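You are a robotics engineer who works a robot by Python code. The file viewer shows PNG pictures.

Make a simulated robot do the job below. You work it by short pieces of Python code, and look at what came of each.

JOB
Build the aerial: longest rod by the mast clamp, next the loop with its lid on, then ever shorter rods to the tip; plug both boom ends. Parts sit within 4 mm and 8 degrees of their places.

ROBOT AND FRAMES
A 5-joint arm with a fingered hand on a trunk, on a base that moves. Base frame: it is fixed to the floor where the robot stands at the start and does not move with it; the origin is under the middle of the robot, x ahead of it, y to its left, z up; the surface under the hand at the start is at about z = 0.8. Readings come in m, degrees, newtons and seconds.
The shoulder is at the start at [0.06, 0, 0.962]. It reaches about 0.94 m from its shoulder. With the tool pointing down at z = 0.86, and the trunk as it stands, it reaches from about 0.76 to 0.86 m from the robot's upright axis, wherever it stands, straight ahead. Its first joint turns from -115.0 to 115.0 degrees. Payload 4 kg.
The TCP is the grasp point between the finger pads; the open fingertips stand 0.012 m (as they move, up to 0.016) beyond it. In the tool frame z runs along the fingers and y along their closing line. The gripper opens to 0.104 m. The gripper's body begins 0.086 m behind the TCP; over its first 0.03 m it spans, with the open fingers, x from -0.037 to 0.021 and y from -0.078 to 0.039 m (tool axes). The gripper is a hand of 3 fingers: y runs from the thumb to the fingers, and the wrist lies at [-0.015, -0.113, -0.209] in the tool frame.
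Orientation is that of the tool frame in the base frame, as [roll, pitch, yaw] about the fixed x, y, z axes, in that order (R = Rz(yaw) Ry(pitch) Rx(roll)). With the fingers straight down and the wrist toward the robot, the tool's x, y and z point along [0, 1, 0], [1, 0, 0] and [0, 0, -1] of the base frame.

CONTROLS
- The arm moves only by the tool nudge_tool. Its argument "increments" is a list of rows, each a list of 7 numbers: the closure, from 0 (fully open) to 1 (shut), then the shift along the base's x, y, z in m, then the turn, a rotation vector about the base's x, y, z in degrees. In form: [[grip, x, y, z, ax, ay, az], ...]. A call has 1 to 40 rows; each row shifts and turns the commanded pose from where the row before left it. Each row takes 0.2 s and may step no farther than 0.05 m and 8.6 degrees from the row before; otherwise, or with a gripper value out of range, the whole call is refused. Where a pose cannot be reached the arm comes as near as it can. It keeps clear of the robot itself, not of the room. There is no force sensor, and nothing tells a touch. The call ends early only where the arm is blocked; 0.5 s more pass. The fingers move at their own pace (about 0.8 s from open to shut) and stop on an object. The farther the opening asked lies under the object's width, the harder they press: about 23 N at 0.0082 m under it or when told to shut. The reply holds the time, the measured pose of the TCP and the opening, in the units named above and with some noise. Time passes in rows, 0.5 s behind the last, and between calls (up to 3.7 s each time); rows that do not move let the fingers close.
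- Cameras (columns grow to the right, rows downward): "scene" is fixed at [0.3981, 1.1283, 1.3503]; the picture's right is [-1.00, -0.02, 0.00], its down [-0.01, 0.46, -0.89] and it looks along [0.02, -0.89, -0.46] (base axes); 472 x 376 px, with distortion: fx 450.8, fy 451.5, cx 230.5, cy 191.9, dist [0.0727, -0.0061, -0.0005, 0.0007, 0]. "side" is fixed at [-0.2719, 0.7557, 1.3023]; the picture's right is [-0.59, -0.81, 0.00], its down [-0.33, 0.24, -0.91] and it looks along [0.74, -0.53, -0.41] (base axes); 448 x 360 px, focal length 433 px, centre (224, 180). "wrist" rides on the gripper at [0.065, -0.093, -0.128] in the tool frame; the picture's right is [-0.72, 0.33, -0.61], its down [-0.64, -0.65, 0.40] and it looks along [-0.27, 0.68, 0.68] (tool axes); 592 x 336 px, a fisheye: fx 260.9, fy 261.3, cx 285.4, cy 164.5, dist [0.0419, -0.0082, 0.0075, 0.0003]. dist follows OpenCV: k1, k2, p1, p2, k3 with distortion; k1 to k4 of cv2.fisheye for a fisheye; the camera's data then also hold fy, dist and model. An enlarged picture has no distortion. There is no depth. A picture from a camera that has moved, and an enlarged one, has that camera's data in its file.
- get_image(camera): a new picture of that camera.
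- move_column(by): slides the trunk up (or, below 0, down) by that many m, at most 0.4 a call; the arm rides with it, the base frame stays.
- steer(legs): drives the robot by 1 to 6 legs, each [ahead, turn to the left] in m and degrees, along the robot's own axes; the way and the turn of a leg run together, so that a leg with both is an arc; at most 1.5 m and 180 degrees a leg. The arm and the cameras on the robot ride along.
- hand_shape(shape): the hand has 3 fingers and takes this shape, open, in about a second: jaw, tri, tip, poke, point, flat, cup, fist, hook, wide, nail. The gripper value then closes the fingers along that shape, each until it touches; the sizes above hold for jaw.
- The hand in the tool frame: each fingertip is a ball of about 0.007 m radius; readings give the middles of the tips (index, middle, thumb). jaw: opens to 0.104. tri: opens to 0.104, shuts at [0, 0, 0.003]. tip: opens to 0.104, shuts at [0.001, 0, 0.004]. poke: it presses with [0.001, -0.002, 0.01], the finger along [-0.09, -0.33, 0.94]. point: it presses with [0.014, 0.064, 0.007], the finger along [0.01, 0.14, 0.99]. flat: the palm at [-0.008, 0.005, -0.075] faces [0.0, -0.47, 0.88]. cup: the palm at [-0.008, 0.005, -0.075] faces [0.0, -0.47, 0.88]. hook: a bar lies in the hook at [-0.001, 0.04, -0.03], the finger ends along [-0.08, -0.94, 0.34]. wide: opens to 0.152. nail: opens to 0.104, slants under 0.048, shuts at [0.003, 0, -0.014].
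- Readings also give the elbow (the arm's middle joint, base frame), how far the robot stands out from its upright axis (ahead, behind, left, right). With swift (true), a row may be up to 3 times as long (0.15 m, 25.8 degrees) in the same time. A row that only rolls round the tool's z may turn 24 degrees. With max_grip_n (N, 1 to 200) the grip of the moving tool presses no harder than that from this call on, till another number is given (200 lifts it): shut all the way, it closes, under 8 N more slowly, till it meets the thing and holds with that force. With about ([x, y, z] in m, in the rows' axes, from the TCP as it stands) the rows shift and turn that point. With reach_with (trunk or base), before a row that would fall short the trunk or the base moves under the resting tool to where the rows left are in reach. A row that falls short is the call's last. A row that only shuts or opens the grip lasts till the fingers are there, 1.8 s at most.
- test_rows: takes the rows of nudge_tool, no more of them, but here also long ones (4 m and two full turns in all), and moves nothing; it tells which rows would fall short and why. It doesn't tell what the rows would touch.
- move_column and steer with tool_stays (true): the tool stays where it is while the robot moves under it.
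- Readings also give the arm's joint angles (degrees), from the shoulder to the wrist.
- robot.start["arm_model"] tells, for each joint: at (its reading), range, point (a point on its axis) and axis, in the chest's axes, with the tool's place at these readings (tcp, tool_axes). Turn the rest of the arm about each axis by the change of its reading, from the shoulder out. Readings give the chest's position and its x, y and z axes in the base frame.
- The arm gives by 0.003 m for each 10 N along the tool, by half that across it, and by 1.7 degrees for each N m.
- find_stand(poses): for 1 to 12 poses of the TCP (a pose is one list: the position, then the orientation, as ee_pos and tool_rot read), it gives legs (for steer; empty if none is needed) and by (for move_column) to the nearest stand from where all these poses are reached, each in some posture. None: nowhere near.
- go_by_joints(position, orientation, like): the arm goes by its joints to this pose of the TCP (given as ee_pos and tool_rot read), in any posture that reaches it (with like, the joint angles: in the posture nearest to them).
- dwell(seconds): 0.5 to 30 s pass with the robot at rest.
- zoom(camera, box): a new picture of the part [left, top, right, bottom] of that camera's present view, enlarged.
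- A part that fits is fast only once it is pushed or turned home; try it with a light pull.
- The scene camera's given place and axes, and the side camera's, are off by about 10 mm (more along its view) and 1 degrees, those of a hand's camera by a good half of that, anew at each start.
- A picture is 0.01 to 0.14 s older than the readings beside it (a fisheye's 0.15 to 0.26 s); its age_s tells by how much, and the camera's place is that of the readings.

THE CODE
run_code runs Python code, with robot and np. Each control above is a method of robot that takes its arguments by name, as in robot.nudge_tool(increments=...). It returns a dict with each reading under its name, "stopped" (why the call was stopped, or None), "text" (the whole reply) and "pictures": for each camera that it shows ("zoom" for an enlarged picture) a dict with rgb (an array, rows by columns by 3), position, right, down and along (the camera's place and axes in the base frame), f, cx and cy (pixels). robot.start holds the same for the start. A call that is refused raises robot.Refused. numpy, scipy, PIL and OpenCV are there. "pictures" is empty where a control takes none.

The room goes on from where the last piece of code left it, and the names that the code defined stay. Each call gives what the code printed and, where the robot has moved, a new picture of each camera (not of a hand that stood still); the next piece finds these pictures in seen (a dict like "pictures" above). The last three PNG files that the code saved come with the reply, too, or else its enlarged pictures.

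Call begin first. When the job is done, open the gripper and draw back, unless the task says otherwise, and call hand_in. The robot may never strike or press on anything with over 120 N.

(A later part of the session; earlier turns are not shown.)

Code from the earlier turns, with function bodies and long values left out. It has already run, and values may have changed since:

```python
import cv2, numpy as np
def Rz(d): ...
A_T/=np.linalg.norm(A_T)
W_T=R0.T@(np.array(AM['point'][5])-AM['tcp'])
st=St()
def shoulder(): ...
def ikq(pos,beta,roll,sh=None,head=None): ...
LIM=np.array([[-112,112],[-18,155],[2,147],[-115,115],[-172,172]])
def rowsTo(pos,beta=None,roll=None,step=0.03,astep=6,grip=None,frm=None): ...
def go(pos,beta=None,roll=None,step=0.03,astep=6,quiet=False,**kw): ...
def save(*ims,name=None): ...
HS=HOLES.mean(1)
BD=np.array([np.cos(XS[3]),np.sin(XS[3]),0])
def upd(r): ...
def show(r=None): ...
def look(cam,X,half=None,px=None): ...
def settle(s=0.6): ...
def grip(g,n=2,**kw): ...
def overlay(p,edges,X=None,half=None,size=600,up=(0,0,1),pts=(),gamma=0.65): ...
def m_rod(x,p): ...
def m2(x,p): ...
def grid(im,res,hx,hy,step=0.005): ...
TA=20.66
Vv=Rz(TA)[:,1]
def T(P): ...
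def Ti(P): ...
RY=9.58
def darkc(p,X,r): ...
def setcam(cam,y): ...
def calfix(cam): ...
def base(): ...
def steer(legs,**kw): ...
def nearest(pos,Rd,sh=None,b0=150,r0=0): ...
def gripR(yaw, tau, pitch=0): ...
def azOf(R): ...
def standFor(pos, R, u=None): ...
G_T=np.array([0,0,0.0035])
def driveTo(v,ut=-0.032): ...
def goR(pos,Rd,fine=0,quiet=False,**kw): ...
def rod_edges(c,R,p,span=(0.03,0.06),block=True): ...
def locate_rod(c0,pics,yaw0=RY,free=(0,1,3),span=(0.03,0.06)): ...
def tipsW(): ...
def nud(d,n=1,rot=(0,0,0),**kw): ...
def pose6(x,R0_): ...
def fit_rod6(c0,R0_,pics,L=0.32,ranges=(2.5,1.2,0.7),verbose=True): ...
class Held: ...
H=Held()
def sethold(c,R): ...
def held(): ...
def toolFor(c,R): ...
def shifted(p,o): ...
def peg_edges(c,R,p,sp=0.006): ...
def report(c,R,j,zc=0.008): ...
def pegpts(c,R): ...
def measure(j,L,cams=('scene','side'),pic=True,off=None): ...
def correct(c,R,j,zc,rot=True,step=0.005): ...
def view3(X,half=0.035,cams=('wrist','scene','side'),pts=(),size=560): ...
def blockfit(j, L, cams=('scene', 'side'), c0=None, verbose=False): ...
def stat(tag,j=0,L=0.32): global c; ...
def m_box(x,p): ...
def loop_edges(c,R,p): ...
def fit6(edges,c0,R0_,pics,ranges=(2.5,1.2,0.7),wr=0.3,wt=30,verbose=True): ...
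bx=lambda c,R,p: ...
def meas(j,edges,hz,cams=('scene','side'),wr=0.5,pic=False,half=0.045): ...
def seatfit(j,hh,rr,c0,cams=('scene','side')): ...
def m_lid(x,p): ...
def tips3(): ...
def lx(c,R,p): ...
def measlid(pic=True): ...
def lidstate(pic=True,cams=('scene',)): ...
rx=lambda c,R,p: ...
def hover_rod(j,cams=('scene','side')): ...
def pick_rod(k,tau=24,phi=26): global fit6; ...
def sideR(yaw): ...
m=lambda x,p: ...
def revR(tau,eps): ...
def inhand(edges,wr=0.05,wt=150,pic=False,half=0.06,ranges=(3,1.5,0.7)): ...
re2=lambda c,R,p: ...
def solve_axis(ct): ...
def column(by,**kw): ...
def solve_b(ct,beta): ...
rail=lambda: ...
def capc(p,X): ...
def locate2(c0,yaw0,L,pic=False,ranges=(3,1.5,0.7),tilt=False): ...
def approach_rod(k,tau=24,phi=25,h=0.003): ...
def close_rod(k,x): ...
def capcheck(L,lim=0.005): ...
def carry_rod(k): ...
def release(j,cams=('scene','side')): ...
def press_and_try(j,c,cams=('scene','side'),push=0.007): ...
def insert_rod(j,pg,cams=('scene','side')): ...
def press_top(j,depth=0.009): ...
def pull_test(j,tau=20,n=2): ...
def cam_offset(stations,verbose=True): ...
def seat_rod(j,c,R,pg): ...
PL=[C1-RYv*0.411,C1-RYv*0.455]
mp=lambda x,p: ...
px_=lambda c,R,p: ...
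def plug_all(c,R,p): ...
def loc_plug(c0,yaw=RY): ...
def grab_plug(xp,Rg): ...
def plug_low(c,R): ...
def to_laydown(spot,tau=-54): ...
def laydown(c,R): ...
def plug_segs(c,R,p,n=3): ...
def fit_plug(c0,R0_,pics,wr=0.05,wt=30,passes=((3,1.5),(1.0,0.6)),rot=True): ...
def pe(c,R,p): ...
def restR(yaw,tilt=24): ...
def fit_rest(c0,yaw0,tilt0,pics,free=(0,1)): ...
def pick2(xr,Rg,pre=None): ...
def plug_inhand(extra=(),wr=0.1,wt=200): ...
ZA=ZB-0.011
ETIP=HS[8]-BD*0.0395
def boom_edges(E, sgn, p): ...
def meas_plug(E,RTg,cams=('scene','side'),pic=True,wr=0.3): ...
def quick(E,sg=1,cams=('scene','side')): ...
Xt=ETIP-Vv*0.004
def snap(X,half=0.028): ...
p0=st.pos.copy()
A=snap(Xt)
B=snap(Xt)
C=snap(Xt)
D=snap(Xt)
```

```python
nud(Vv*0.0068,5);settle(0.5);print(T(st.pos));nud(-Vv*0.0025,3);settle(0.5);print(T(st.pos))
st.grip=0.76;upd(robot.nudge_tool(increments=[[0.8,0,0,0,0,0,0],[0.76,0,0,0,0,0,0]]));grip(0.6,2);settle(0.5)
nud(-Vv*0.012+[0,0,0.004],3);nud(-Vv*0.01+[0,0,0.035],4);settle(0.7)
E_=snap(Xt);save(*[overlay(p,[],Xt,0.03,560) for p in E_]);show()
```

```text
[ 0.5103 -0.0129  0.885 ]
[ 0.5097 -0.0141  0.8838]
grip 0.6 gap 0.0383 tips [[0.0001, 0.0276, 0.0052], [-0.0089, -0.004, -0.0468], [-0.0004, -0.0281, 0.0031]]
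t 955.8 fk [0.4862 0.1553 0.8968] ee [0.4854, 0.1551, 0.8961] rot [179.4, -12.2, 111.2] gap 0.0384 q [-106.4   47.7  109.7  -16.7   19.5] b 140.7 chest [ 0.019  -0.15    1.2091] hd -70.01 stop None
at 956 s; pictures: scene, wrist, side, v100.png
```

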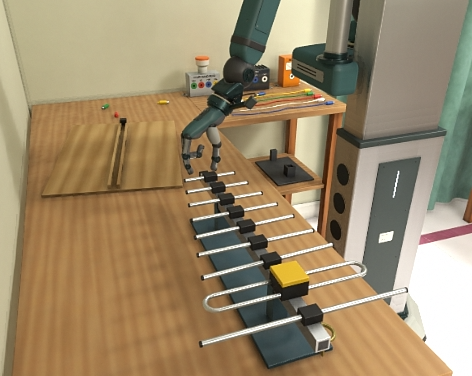

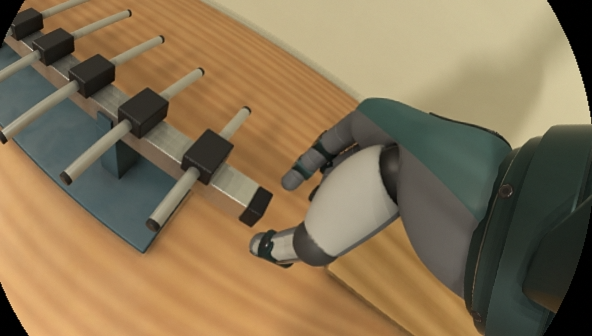

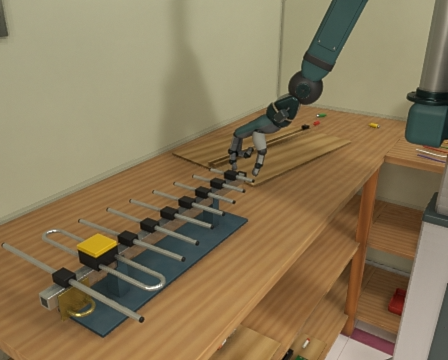

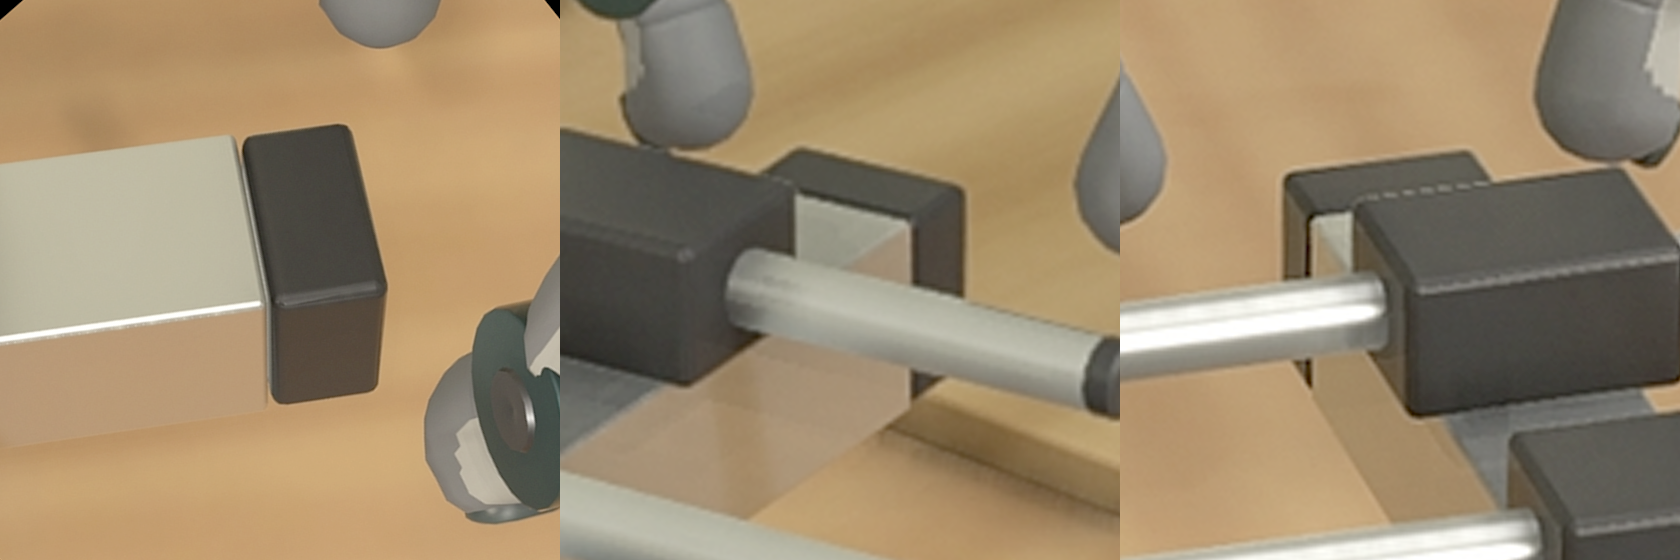

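```python
go(st.pos+Ti([-0.02,-0.04,0.06]),step=0.02)
print(PL[1],T(PL[1]),base())
for tau in (12,15,17,20,25):
    Rg=gripR(RY,tau);print(tau,standFor(PL[1],Rg),azOf(Rg)-TA)
```

```text
t 956.5 fk [0.4857 0.1488 0.9056] ee [0.484, 0.1493, 0.9051] rot [179.4, -12.1, 110.7] gap 0.0384 q [-105.9   46.   111.1  -16.4   19.5] b 140.7 chest [ 0.019  -0.1498  1.209 ] hd -70.01 stop None
  err mm [  4.1319  38.0128 -51.2359] deg [-0.0256  0.0208  2.9857]
[ 0.7984 -0.3743  0.8247] [ 0.615  -0.6319  0.8247] (np.float64(-0.0350724775851026), np.float64(-0.14689028033378634), np.float64(-90.6666099786498))
12 -0.2505059776943049 -26.506790818940466
15 -0.19541215771482578 -30.037406690778273
17 -0.15821174821733103 -32.28705407517193
20 -0.10181946682986226 -35.49294595555044
25 -0.0066823253874527255 -40.36521155417516
at 956 s; pictures: scene, wrist, side
```

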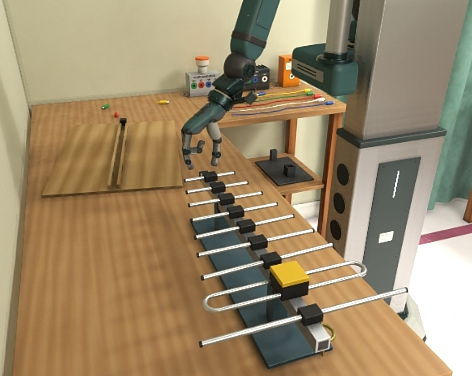

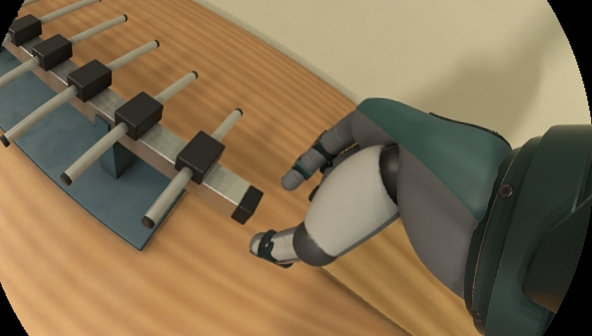

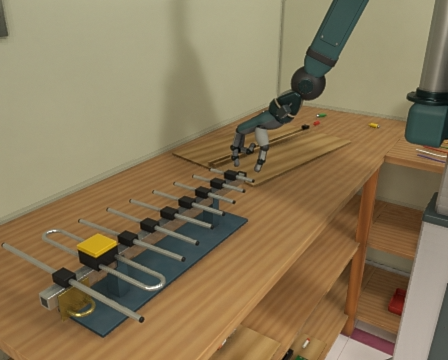

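```python
print(st.r['text'])
rows,end=rowsTo(st.pos+Ti([-0.02,-0.04,0.06]),step=0.02)
print(np.round(rows,4));print(robot.test_rows(increments=rows)['text'])
```

```text
clock: 956.5
ee_pos: [0.484, 0.1493, 0.9051]
tool_rot: [179.4, -12.1, 110.7]
finger_gap: 0.0384
shape: tip
fingertips: [[0.0001, 0.0276, 0.0052], [-0.0089, -0.004, -0.0468], [-0.0004, -0.0281, 0.0031]]
joint angles: [-105.9, 46.0, 0.0, 111.1, 0.0, -16.4, 19.5]
elbow: [0.2559, -0.0458, 1.4186]
out of reach, approached as far as the arm can: row 1 (row 1: the arm would meet the robot's body; short by 0.008 m and 0.0 degrees)
joints allow a turn about the tool's z of: [0.0, 0.0]
trunk travel left (down, up): [-0.722, 0.268]
robot x, y, heading: [0.0216, -0.152, -69.9]
stands out: [0.286, 0.286, 0.591, 0.326]
chest position: [0.0193, -0.1484, 1.2083]
chest axes: [[0.3419, -0.9397, 0.0003], [0.9397, 0.3419, -0.0005], [0.0004, 0.0004, 1.0]]
[[ 0.6    -0.0012 -0.0111  0.015   0.0259 -0.0203 -0.8569]
 [ 0.6    -0.0012 -0.0111  0.015   0.      0.     -0.8728]
 [ 0.6    -0.0012 -0.0111  0.015  -0.      0.     -0.8964]
 [ 0.6    -0.0012 -0.0111  0.015  -0.     -0.     -0.9206]]
would fall short: row 1, 2, 3, 4 (row 1: the arm would meet the robot's body; short by 0.019 m and 1.0 degrees; another posture of the arm reaches the last pose; with reach_with the robot looks for a place from which the rows are in reach)
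fingertips at the last pose, as now bent (base frame): [[0.507, 0.114, 0.96], [0.482, 0.085, 1.009], [0.453, 0.096, 0.961]]
at 956 s; pictures: scene, wrist, side
```

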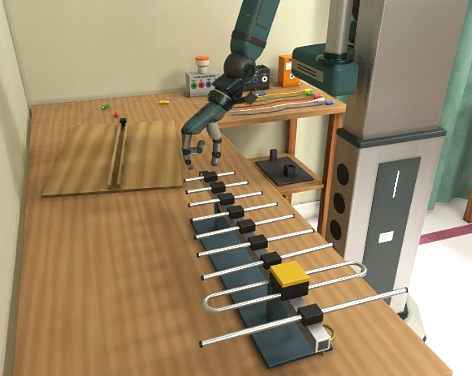

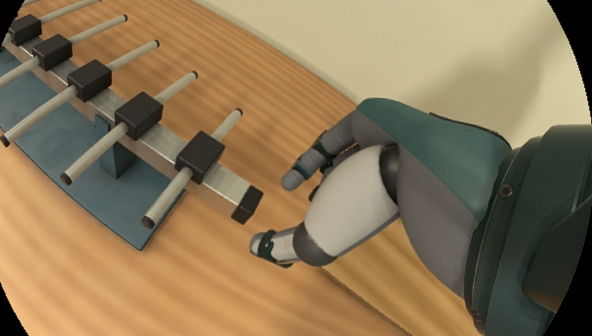

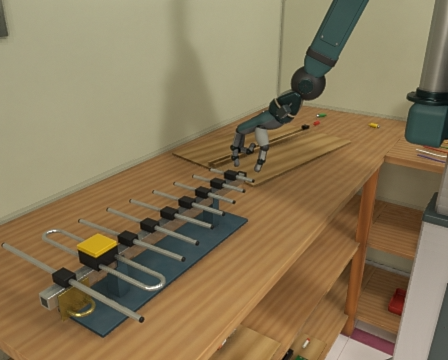

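```python
def tgo(pos,b=None,ro=None,**kw):
    rows,end=rowsTo(pos,b,ro,**kw);t=robot.test_rows(increments=rows[:40])['text'];print(t.split('\n')[0]);return 'fall short' not in t
P=st.pos+Ti([0.01,-0.08,0.0])
if tgo(P,step=0.02): go(P,step=0.02)
P=st.pos+Ti([0.01,-0.12,0.03])
if tgo(P,step=0.02): go(P,step=0.02)
Rg=gripR(RY,15)
for tau in (14,15,17):
    Rg=gripR(RY,tau);v=standFor(PL[1],Rg);sh=shoulder()+Vv*(v-base()[1]);Pg=PL[1]+[0,0,0.0025]-Rg@G_T
    b,ro,e=nearest(Pg,Rg,sh);print(tau,v,b,ro,e,ikq(Pg,b,ro,sh),ikq(Pg+[0,0,0.05],b,ro,sh))
```

```text
every row is in reach
t 957.8 fk [0.523  0.0795 0.9058] ee [0.5219, 0.0787, 0.9066] rot [179.0, -12.4, 102.4] gap 0.0384 q [-97.9  45.3 113.2 -18.2  19.7] b 140.3 chest [ 0.019  -0.1497  1.209 ] hd -70.01 stop None
  err mm [-0.2473  1.9523  0.2579] deg [ 0.298  -0.2839  0.0166]
every row is in reach
t 959.8 fk [ 0.5745 -0.0308  0.9353] ee [0.5733, -0.0299, 0.9349] rot [179.0, -12.3, 90.2] gap 0.0384 q [-85.5  41.  114.1 -14.7  19.6] b 140.4 chest [ 0.019  -0.1497  1.209 ] hd -70.01 stop None
  err mm [-0.2663 -1.4723 -0.5149] deg [-0.1019  0.0909 -0.048 ]
14 -0.21389688400528867 140.79453485990769 -22.437842802980917 [ 0.0414 -0.0059  0.032 ] [-61.8708  76.4768  56.5779   7.7399 -22.4378] [-61.8708  69.688   61.3284   9.7782 -22.4378]
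15 -0.19543356632247494 140.4792372739709 -23.931520929102486 [ 0.0432 -0.0071  0.0339] [-60.7176  78.161   53.0435   9.2747 -23.9315] [-60.7176  71.2644  58.1064  11.1083 -23.9315]
17 -0.1582351427124416 139.79235603362147 -26.857704949740704 [ 0.0464 -0.0095  0.0376] [-58.4745  82.3629  44.3501  13.0794 -26.8577] [-58.4745  75.0426  50.4501  14.2996 -26.8577]
at 960 s; pictures: scene, wrist, side
```

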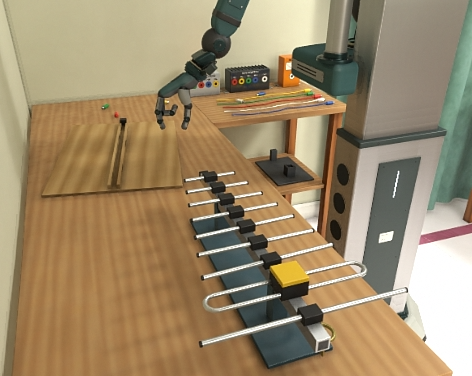

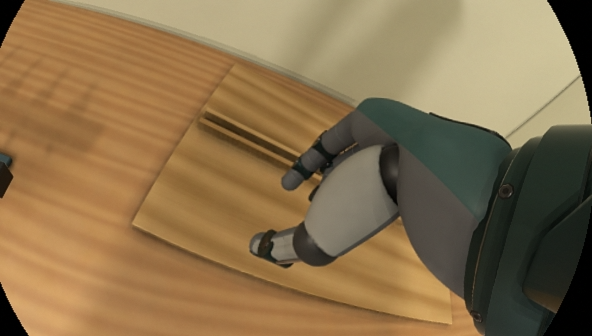

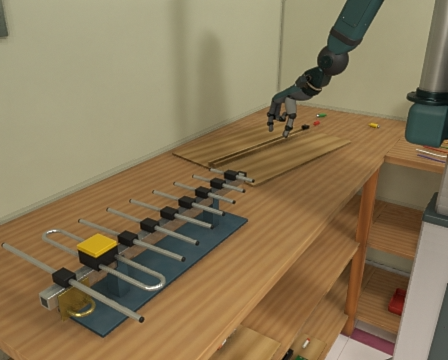

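```python
Rg=gripR(RY,15);driveTo(standFor(PL[1],Rg));grip(0.58,1)
goR(PL[1]+[0,0,0.11],Rg,quiet=True);goR(PL[1]+[0,0,0.045],Rg,step=0.02);settle(0.7)
xp,z=loc_plug(PL[1])
ps=[z,look('side',xp[:3],px=76),look('scene',xp[:3],px=76)]
save(*[overlay(p,plug_all(xp[:3],Rz(xp[3]),p),xp[:3],0.045,560,pts=tipsW()) for p in ps])
```

```text
steer [[np.float64(0.04862000502462549), 0]] -> u,v,hd [ -0.036   -0.1948 -90.6485] [0.0348, -0.1952, -70.0] stop None
grip 0.58 gap 0.0404 tips [[-0.0003, 0.029, 0.0049], [-0.0089, -0.004, -0.0468], [0.0005, -0.03, 0.003]]
at [ 0.7982 -0.3748  0.8692] err mm [-0.2 -0.6 -0.5] ee-fk [-0.2  0.5 -0.6] rot err [ 0.12  0.01 -0.16] q [-60.6  72.9  56.7  10.9 -23.8] gap 0.0407 
fit n 54 inl 54 rms 0.07
 plug [ 0.7989 -0.3765  0.8247  9.58  ]
at 967 s; pictures: scene, wrist, side, v101.png
```

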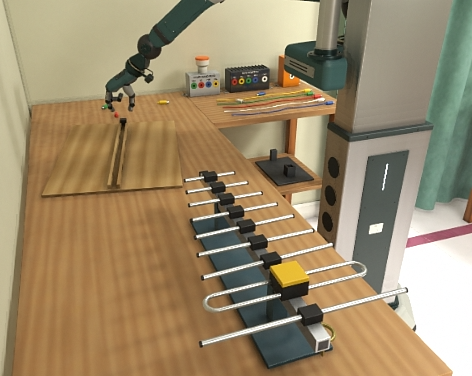

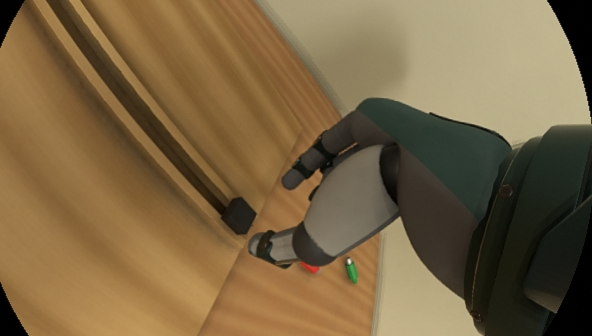

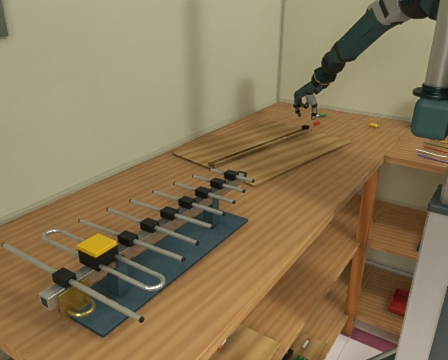

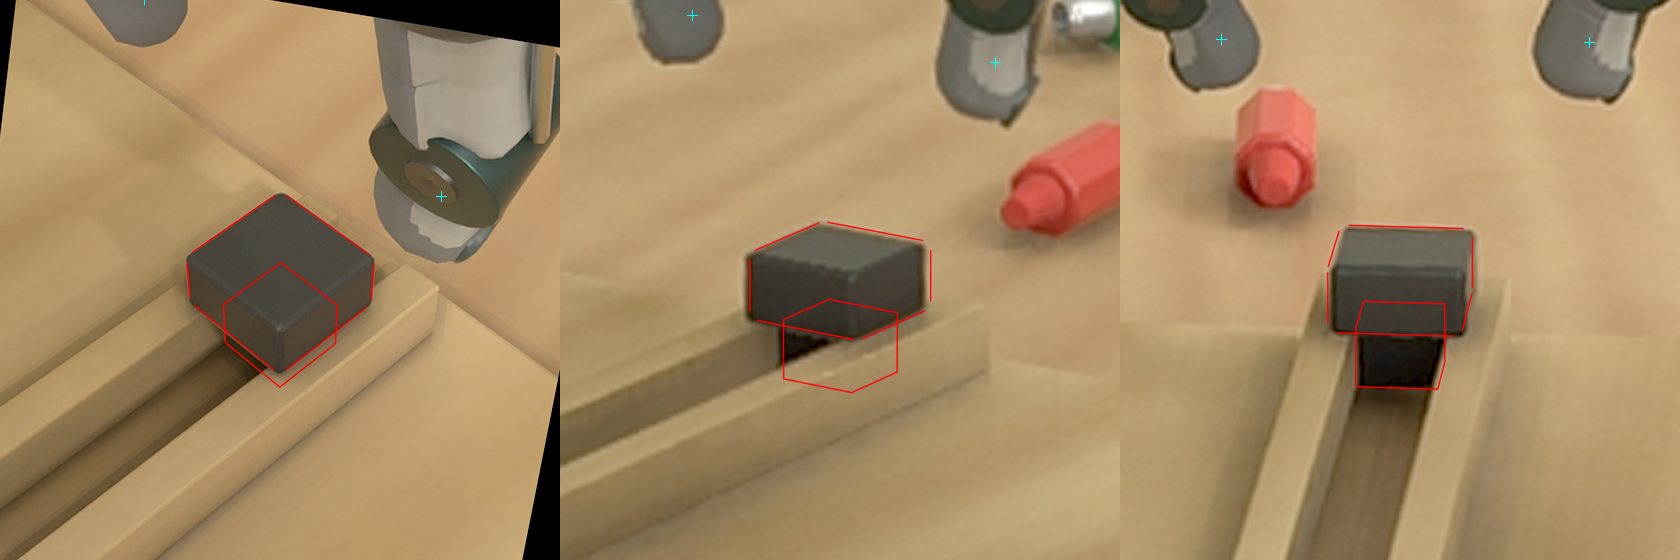

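```python
grab_plug(xp,Rg);show();print(H.c,G_T)
```

```text
at [ 0.7977 -0.3764  0.8299] err mm [-1.  -0.8 -0.7] ee-fk [0.8 0.2 0.1] rot err [-0.17  0.16  0.13] q [-60.5  78.4  52.5   9.7 -24.3] gap 0.0407 
fit n 54 inl 54 rms 0.06
 plug [ 0.7987 -0.3764  0.8247  9.58  ]
 err [1.  0.7 0.7]
grip 1.0 gap 0.0177 tips [[-0.0003, 0.0147, 0.0044], [-0.0081, -0.0035, -0.0519], [-0.0006, -0.0191, 0.003]]
grip 1.0 gap 0.0167 tips [[-0.0003, 0.0147, 0.0044], [-0.0079, -0.0032, -0.0575], [0.0005, -0.0181, 0.003]]
fit n 36 inl 34 rms 0.08
in-hand change [-1.5  0.2 -0.1] [-1.4 -0.2  0.4] gap 0.017
t 975.8 fk [ 0.7986 -0.3766  0.8357] ee [0.7987, -0.3757, 0.834] rot [-179.8, 15.3, 99.8] gap 0.017 q [-60.5  77.7  52.9   9.9 -24.3] b 140.5 chest [ 0.0354 -0.1954  1.2085] hd -69.99 stop None
[0.0012 0.001  0.005 ] [0.     0.     0.0035]
at 976 s; pictures: scene, wrist, side, v102.png
```

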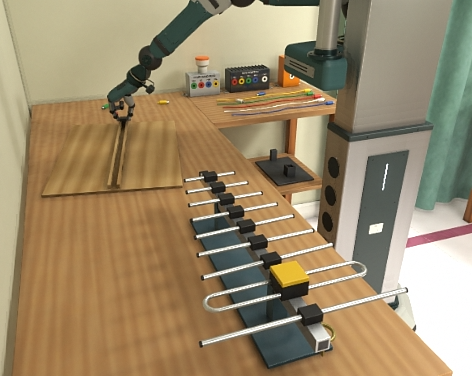

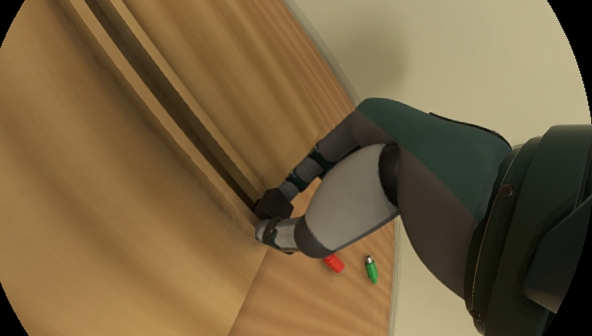

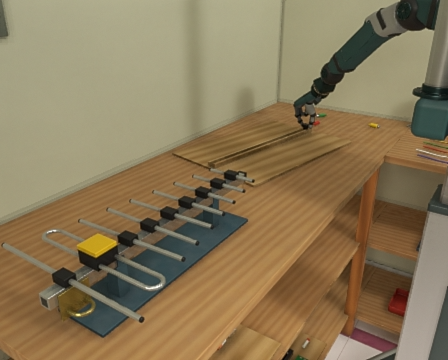

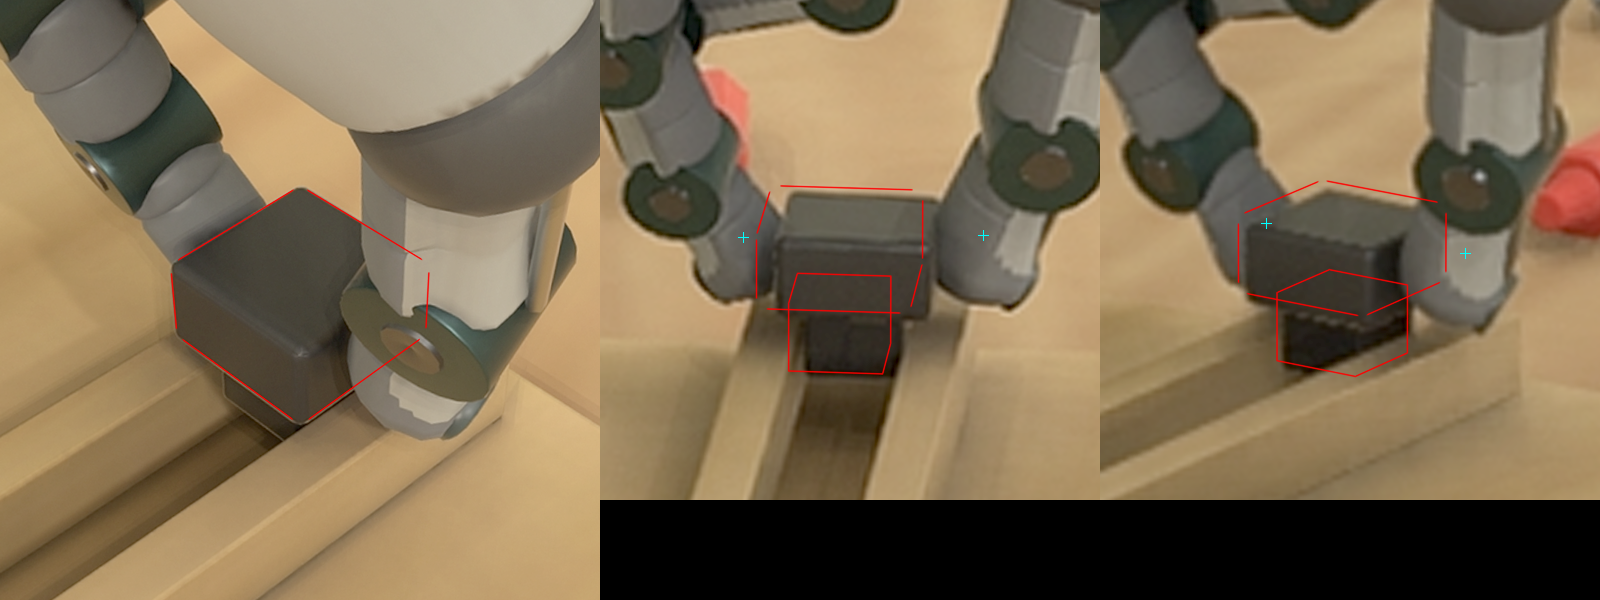

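```python
EM=HS[0]+BD*0.0383;EM[2]=ZA;print(T(EM),T(HS[0]))
ps=[look('scene',EM-BD*0.02,px=100),look('side',EM-BD*0.02,px=120)]
save(*[overlay(p,boom_edges(EM,-1,p),EM-BD*0.02,0.07,900) for p in ps])
```

```text
[0.509  0.5352 0.8805] [0.509  0.4969 0.8915]
at 976 s; pictures: v103.png
```

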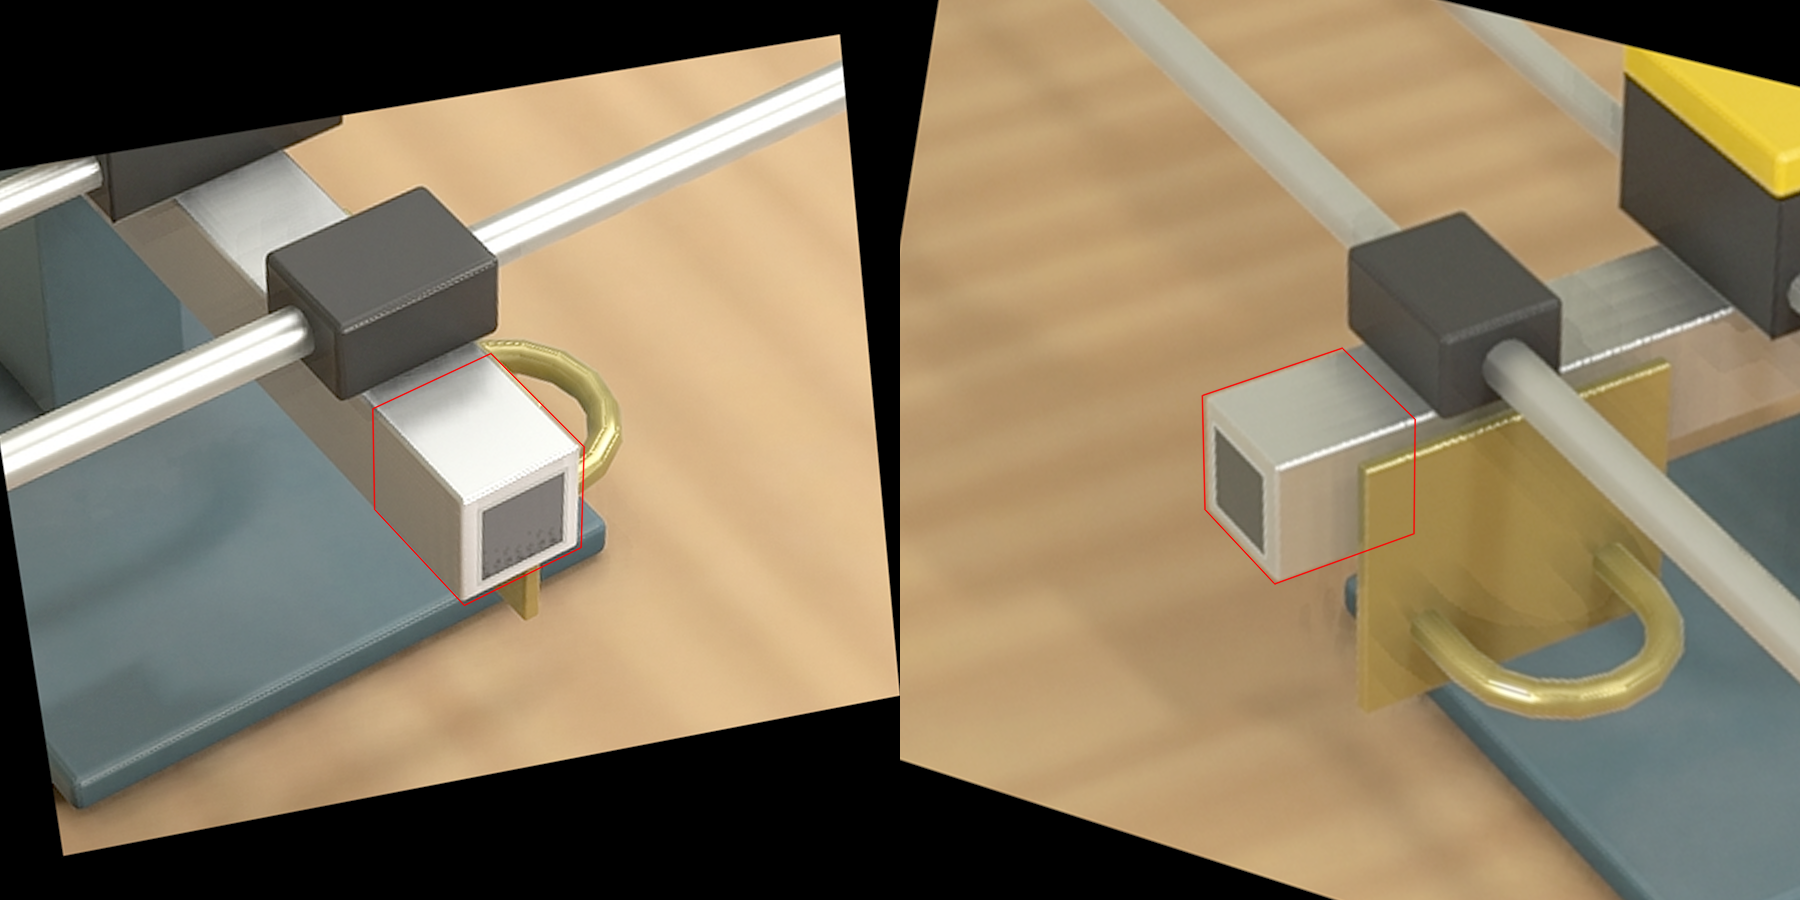

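```python
Pl=Ti([0.42,-0.12,0.8122])
for tau in (-13,-20,-26):
    Rr=gripR(TA-29+180,tau)
    for b0,r0 in((220,150),(220,-150)):
        v=standFor(Pl,Rr);sh=shoulder()+Vv*(v-base()[1])
        b,ro,e=nearest(Pl,Rr,sh,b0,r0);print(tau,'az',round(azOf(Rr)-TA,1),'v %.3f'%v,round(b,1),round(ro,1),e.round(2),ikq(Pl,b,ro,sh),'z',T(Rr[:,2]),'wrist',T(Pl+Rr@W_T))
for tau in (-5,0,5,13):
    Rn=gripR(TA,tau);Pm=EM+BD*0.006;v=standFor(Pm,Rn);sh=shoulder()+Vv*(v-base()[1])
    b,ro,e=nearest(Pm,Rn,sh);print(tau,'v %.3f'%v,round(b,1),round(ro,1),e.round(2),ikq(Pm,b,ro,sh))
print(A_T,W_T)
```

```text
-13 az -192.4 v 0.067 218.9 201.0 [-0.01 -0.    0.01] [-78.2812  75.8589  63.0201  80.0297 200.9964] z [-0.1091 -0.1967 -0.9744] wrist [ 0.5493 -0.121   1.0126]
-13 az -192.4 v 0.067 218.9 -159.0 [-0.01 -0.    0.01] [ -78.2812   75.8589   63.0201   80.0297 -159.0036] z [-0.1091 -0.1967 -0.9744] wrist [ 0.5493 -0.121   1.0126]
-20 az -184.6 v 0.008 221.4 211.2 [-0. -0.  0.] [-86.0603  77.142   62.0529  82.1752 211.1648] z [-0.1658 -0.2991 -0.9397] wrist [ 0.5609 -0.1     1.0036]
-20 az -184.6 v 0.008 221.4 -148.8 [-0. -0.  0.] [ -86.0603   77.142    62.0529   82.1752 -148.8352] z [-0.1658 -0.2991 -0.9397] wrist [ 0.5609 -0.1     1.0036]
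-26 az -178.8 v -0.035 224.1 219.0 [ 0.  0. -0.] [-91.8276  79.9656  57.7603  86.4013 219.0162] z [-0.2125 -0.3834 -0.8988] wrist [ 0.5704 -0.083   0.9936]
-26 az -178.8 v -0.035 224.1 -141.0 [ 0.  0. -0.] [ -91.8276   79.9656   57.7603   86.4013 -140.9838] z [-0.2125 -0.3834 -0.8988] wrist [ 0.5704 -0.083   0.9936]
-5 v 0.518 142.7 8.3 [-0. -0. -0.] [-97.2335  48.0431 111.8005 -17.1341   8.2614]
0 v 0.586 143.0 -0.0 [-0. -0. -0.] [-90.6444  47.5054 112.5141 -17.0218  -0.0032]
5 v 0.654 142.7 -8.3 [0. 0. 0.] [-84.0554  47.6419 111.9488 -16.8815  -8.2677]
13 v 0.762 141.1 -21.0 [0.01 0.   0.01] [-74.0437  49.2537 108.4624 -16.6257 -20.9743]
[-0.      0.6019  0.7986] [-0.0151 -0.1136 -0.2092]
at 976 s; pictures: none, as the robot has not moved
```

```python
print(LIM)
c,R=to_laydown((0.42,-0.12))
```

```text
[[-112  112]
 [ -18  155]
 [   2  147]
 [-115  115]
 [-172  172]]
stand -0.23967791510383574
steer [[np.float64(0.044207596480667355), 0]] -> u,v,hd [ -0.0367  -0.2385 -90.6177] [0.0501, -0.2399, -70.0] stop None
117.99734018114839 66.29291567563301 [-0.0622 -0.0477 -0.1472] [-107.4587   71.8188  122.6511  -76.4725   66.2929]
t 990.1 fk [0.4349 0.0359 0.8406] ee [0.4344, 0.0361, 0.8408] rot [179.6, -53.9, 80.9] gap 0.0151 q [-107.5   67.3  126.2  -75.6   66.2] b 117.9 chest [ 0.0501 -0.236   1.2081] hd -69.96 stop None
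  err mm [-0.4446 -0.0379  0.5946] deg [-0.015  -0.1208  0.0742]
fit n 38 inl 35 rms 0.10
in-hand change [-1.5  0.5 -0.4] [-0.9  1.3  0.3] gap 0.0151
stem dir [ 0.4492  0.8124 -0.3719] low 0.8268858677559359
at 991 s; pictures: scene, wrist, side, v104.png
```

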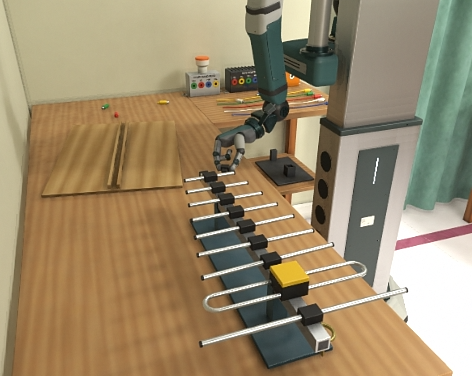

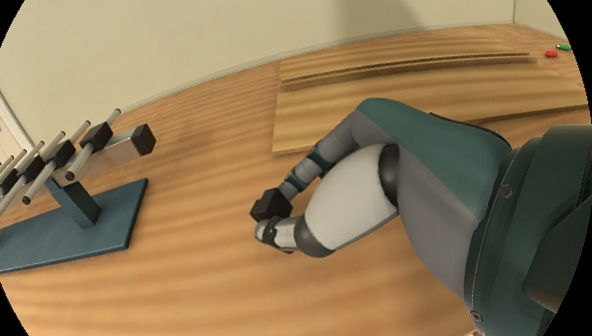

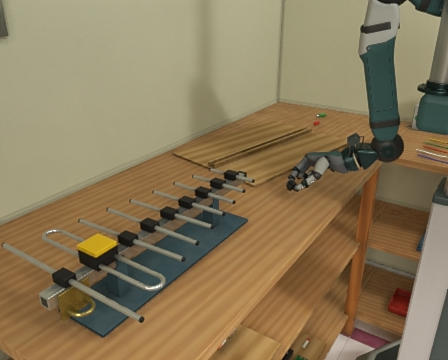

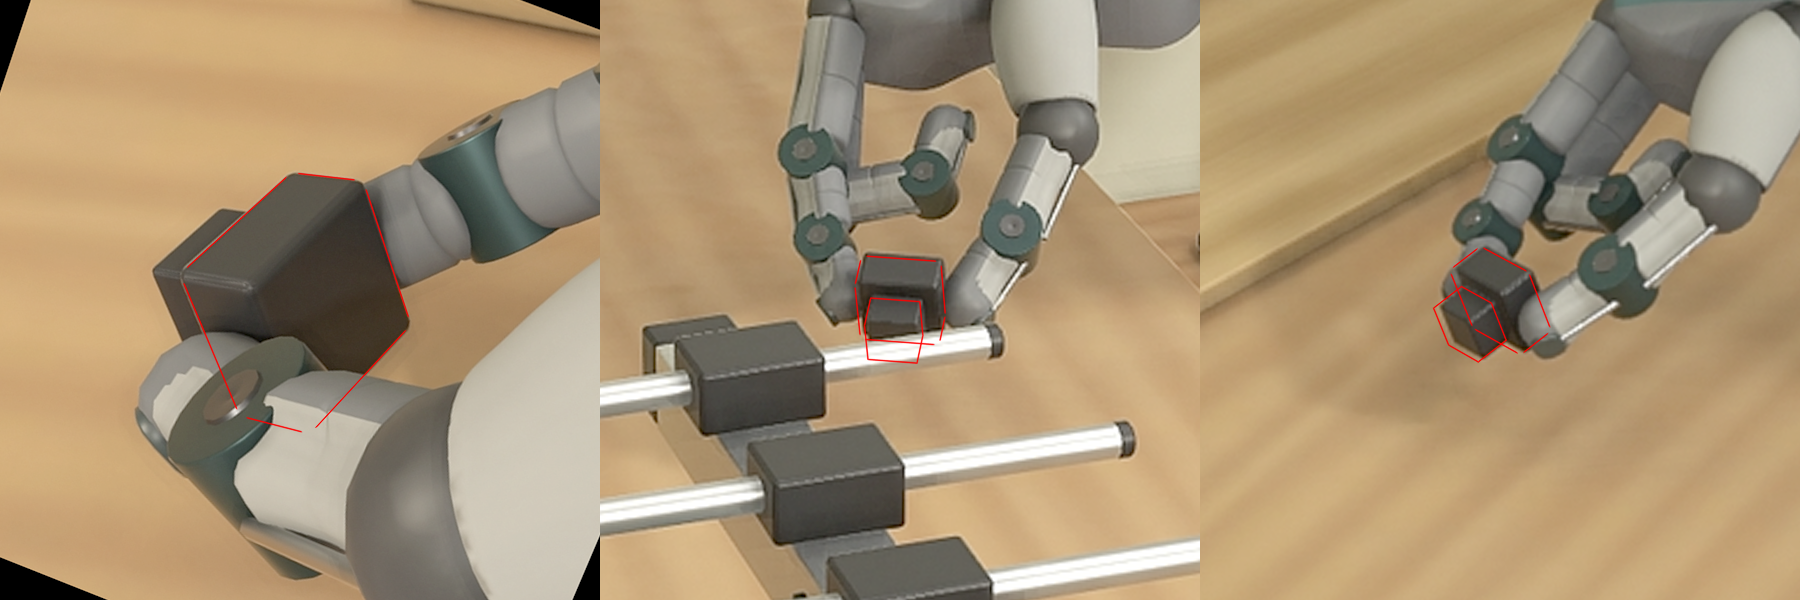

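```python
cc,ps=laydown(c,R);show()
```

```text
last step 4.813513171490036
grip 0.62 gap 0.0382 tips [[-0.0007, 0.0275, 0.0035], [-0.0088, -0.0036, -0.0466], [-0.0011, -0.0277, 0.0029]]
t 998.9 fk [0.4312 0.0215 0.8461] ee [0.4303, 0.0228, 0.8456] rot [179.4, -53.7, 80.2] gap 0.0382 q [-106.4   66.6  128.7  -77.4   65.9] b 117.9 chest [ 0.0501 -0.236   1.2081] hd -69.96 stop None
at 999 s; pictures: scene, wrist, side, v105.png
```

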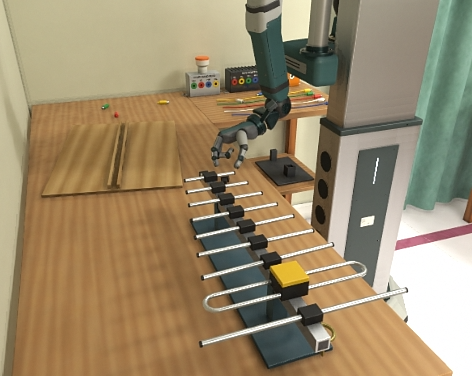

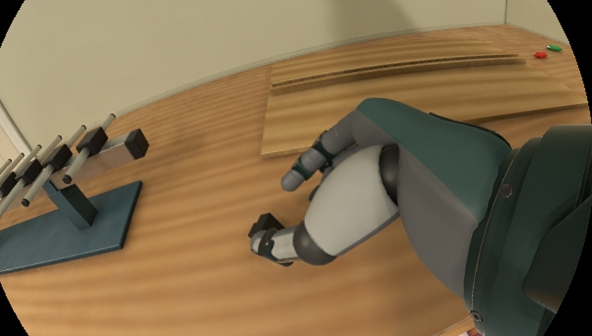

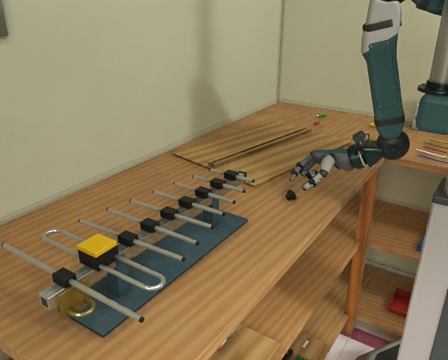

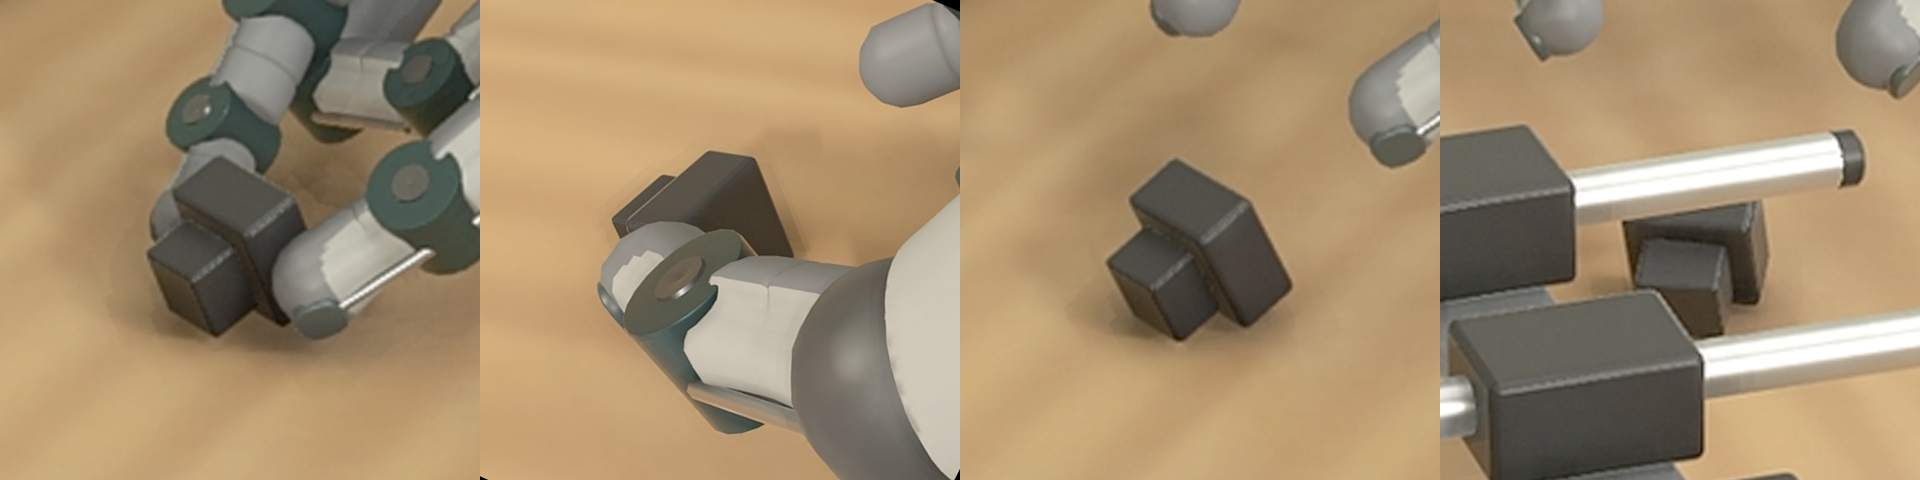

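```python
P=st.pos+Ti([0.01,-0.04,0.04])
if tgo(P,step=0.02): go(P,step=0.02,quiet=True)
P=Ti([0.44,-0.19,0.89])
if tgo(P,143,0,step=0.02): go(P,143,0,step=0.02)
settle(0.7)
c0=cc.copy();c0[2]=0.8122
ps=[look('wrist',c0,0.045),look('side',c0,px=76)]
xr=fit_rest(c0,TA-29,26,ps,free=(0,1,3,4))
save(*[overlay(p,pe(xr[:3],restR(xr[3],xr[4]),p),xr[:3],0.04,560) for p in ps])
```

```text
every row is in reach
every row is in reach
t 1002.9 fk [ 0.4797 -0.0238  0.89  ] ee [0.48, -0.0241, 0.89] rot [-179.2, 0.2, 121.8] gap 0.0382 q [-101.5   42.   123.7  -21.9   -0.3] b 143.8 chest [ 0.0501 -0.236   1.2081] hd -69.96 stop None
  err mm [ 0.9139 -1.2376  0.0348] deg [-0.5759  0.5972  0.0851]
fit n 126 inl 108 rms 0.15
 rest [ 0.4211 -0.1154  0.8122] yaw -29.7 tilt 27.6
at 1004 s; pictures: scene, wrist, side, v106.png
```

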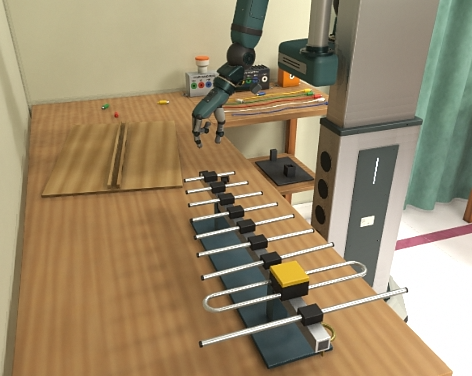

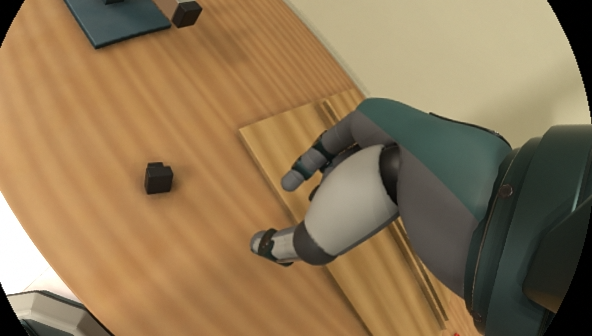

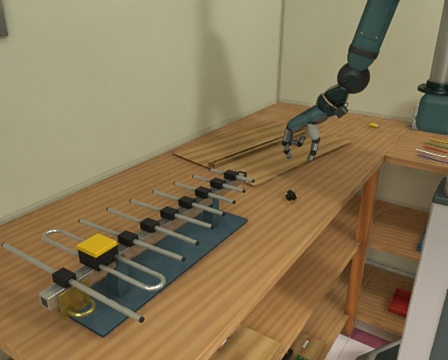

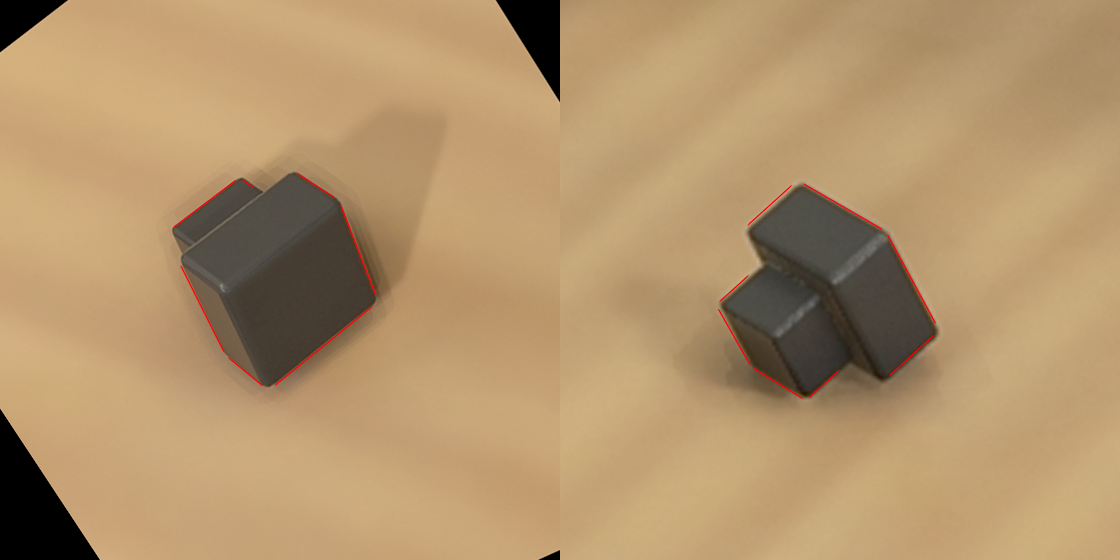

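```python
TAU2=-23
Rr=gripR(xr[3]+180,TAU2);v=standFor(xr[:3],Rr);print(v)
P=Ti([0.50,-0.38,0.96])
assert tgo(P,150,0,step=0.025);go(P,150,0,step=0.025)
driveTo(v)
b,ro,e=nearest(xr[:3],Rr,None,220,-145);print(b,ro,e,ikq(xr[:3],b,ro))
P=Ti([0.52,-0.15,0.98])
assert tgo(P,185,0,step=0.025);go(P,185,0,step=0.025)
assert tgo(P,195,ro,step=0.025);go(P,195,ro,step=0.025)
```

```text
-0.004569461321498658
every row is in reach
t 1005.9 fk [ 0.6023 -0.1799  0.9599] ee [0.6027, -0.1812, 0.9606] rot [-172.9, 0.0, 100.3] gap 0.0382 q [-80.3  36.5 110.5   3.1   0.1] b 150.1 chest [ 0.0502 -0.236   1.208 ] hd -69.96 stop None
  err mm [ 0.4292 -0.762  -0.0577] deg [ 0.0131  0.1133 -0.1755]
steer [[np.float64(-0.23393397372223898), 0]] -> u,v,hd [ -0.0329  -0.0047 -90.7156] [-0.0301, -0.0176, -70.2] stop None
222.6815061959708 -144.80681669548898 [ 0.0004  0.0001 -0.0005] [ -88.4476   78.2799   60.6085   83.7931 -144.8068]
every row is in reach
t 1009.7 fk [0.5391 0.0431 0.9793] ee [0.5393, 0.0411, 0.9782] rot [-137.9, 0.0, 100.3] gap 0.0386 q [-80.4  54.8  68.5  61.8   0. ] b 185.1 chest [-0.0292 -0.0159  1.2091] hd -70.06 stop None
  err mm [-0.372  -0.025  -0.7151] deg [-0.0234  0.1151 -0.0001]
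every row is in reach
t 1015.0 fk [0.5393 0.0432 0.9795] ee [0.5398, 0.041, 0.979] rot [-155.6, -8.6, -108.7] gap 0.0386 q [ -85.3   52.2   73.3   69.7 -145. ] b 195.2 chest [-0.0292 -0.0159  1.2091] hd -70.06 stop None
  err mm [-0.1414  0.0442 -0.4983] deg [-0.0114  0.2214  0.2075]
at 1015 s; pictures: scene, wrist, side
```

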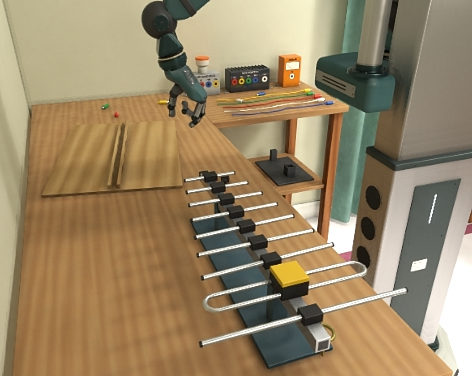

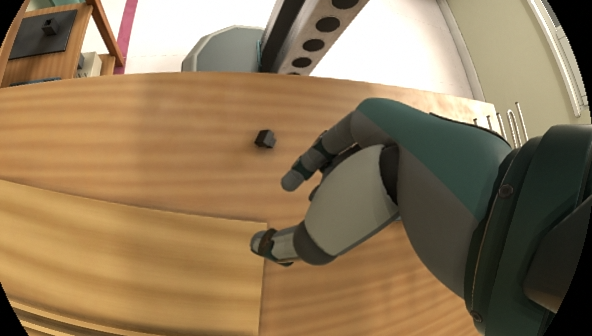

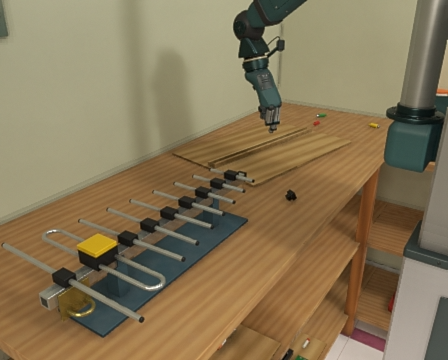

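```python
P=xr[:3]+[0,0,0.15];b,ro,e=nearest(P,Rr,None,220,-145);assert tgo(P,b,ro,step=0.025)
goR(P,Rr,quiet=True,step=0.025);goR(xr[:3]+[0,0,0.06],Rr,step=0.02);settle(0.7)
ps=[look('wrist',xr[:3],0.045),look('side',xr[:3],px=120)]
xr=fit_rest(xr[:3],xr[3],xr[4],ps[:1],free=(0,1,3,4))
save(*[overlay(p,pe(xr[:3],restR(xr[3],xr[4]),p),xr[:3],h,600,pts=tipsW()) for p,h in zip(ps,(0.04,0.1))])
```

```text
every row is in reach
at [0.4341 0.0408 0.8703] err mm [-0.7  0.2 -1.9] ee-fk [ 1.  -1.4  0.4] rot err [-0.18  0.09 -0.09] q [ -88.5   70.    66.9   85.9 -144.6] gap 0.0386 
fit n 34 inl 33 rms 0.14
 rest [ 0.4201 -0.1141  0.8122] yaw -29.8 tilt 27.5
at 1019 s; pictures: scene, wrist, side, v107.png
```

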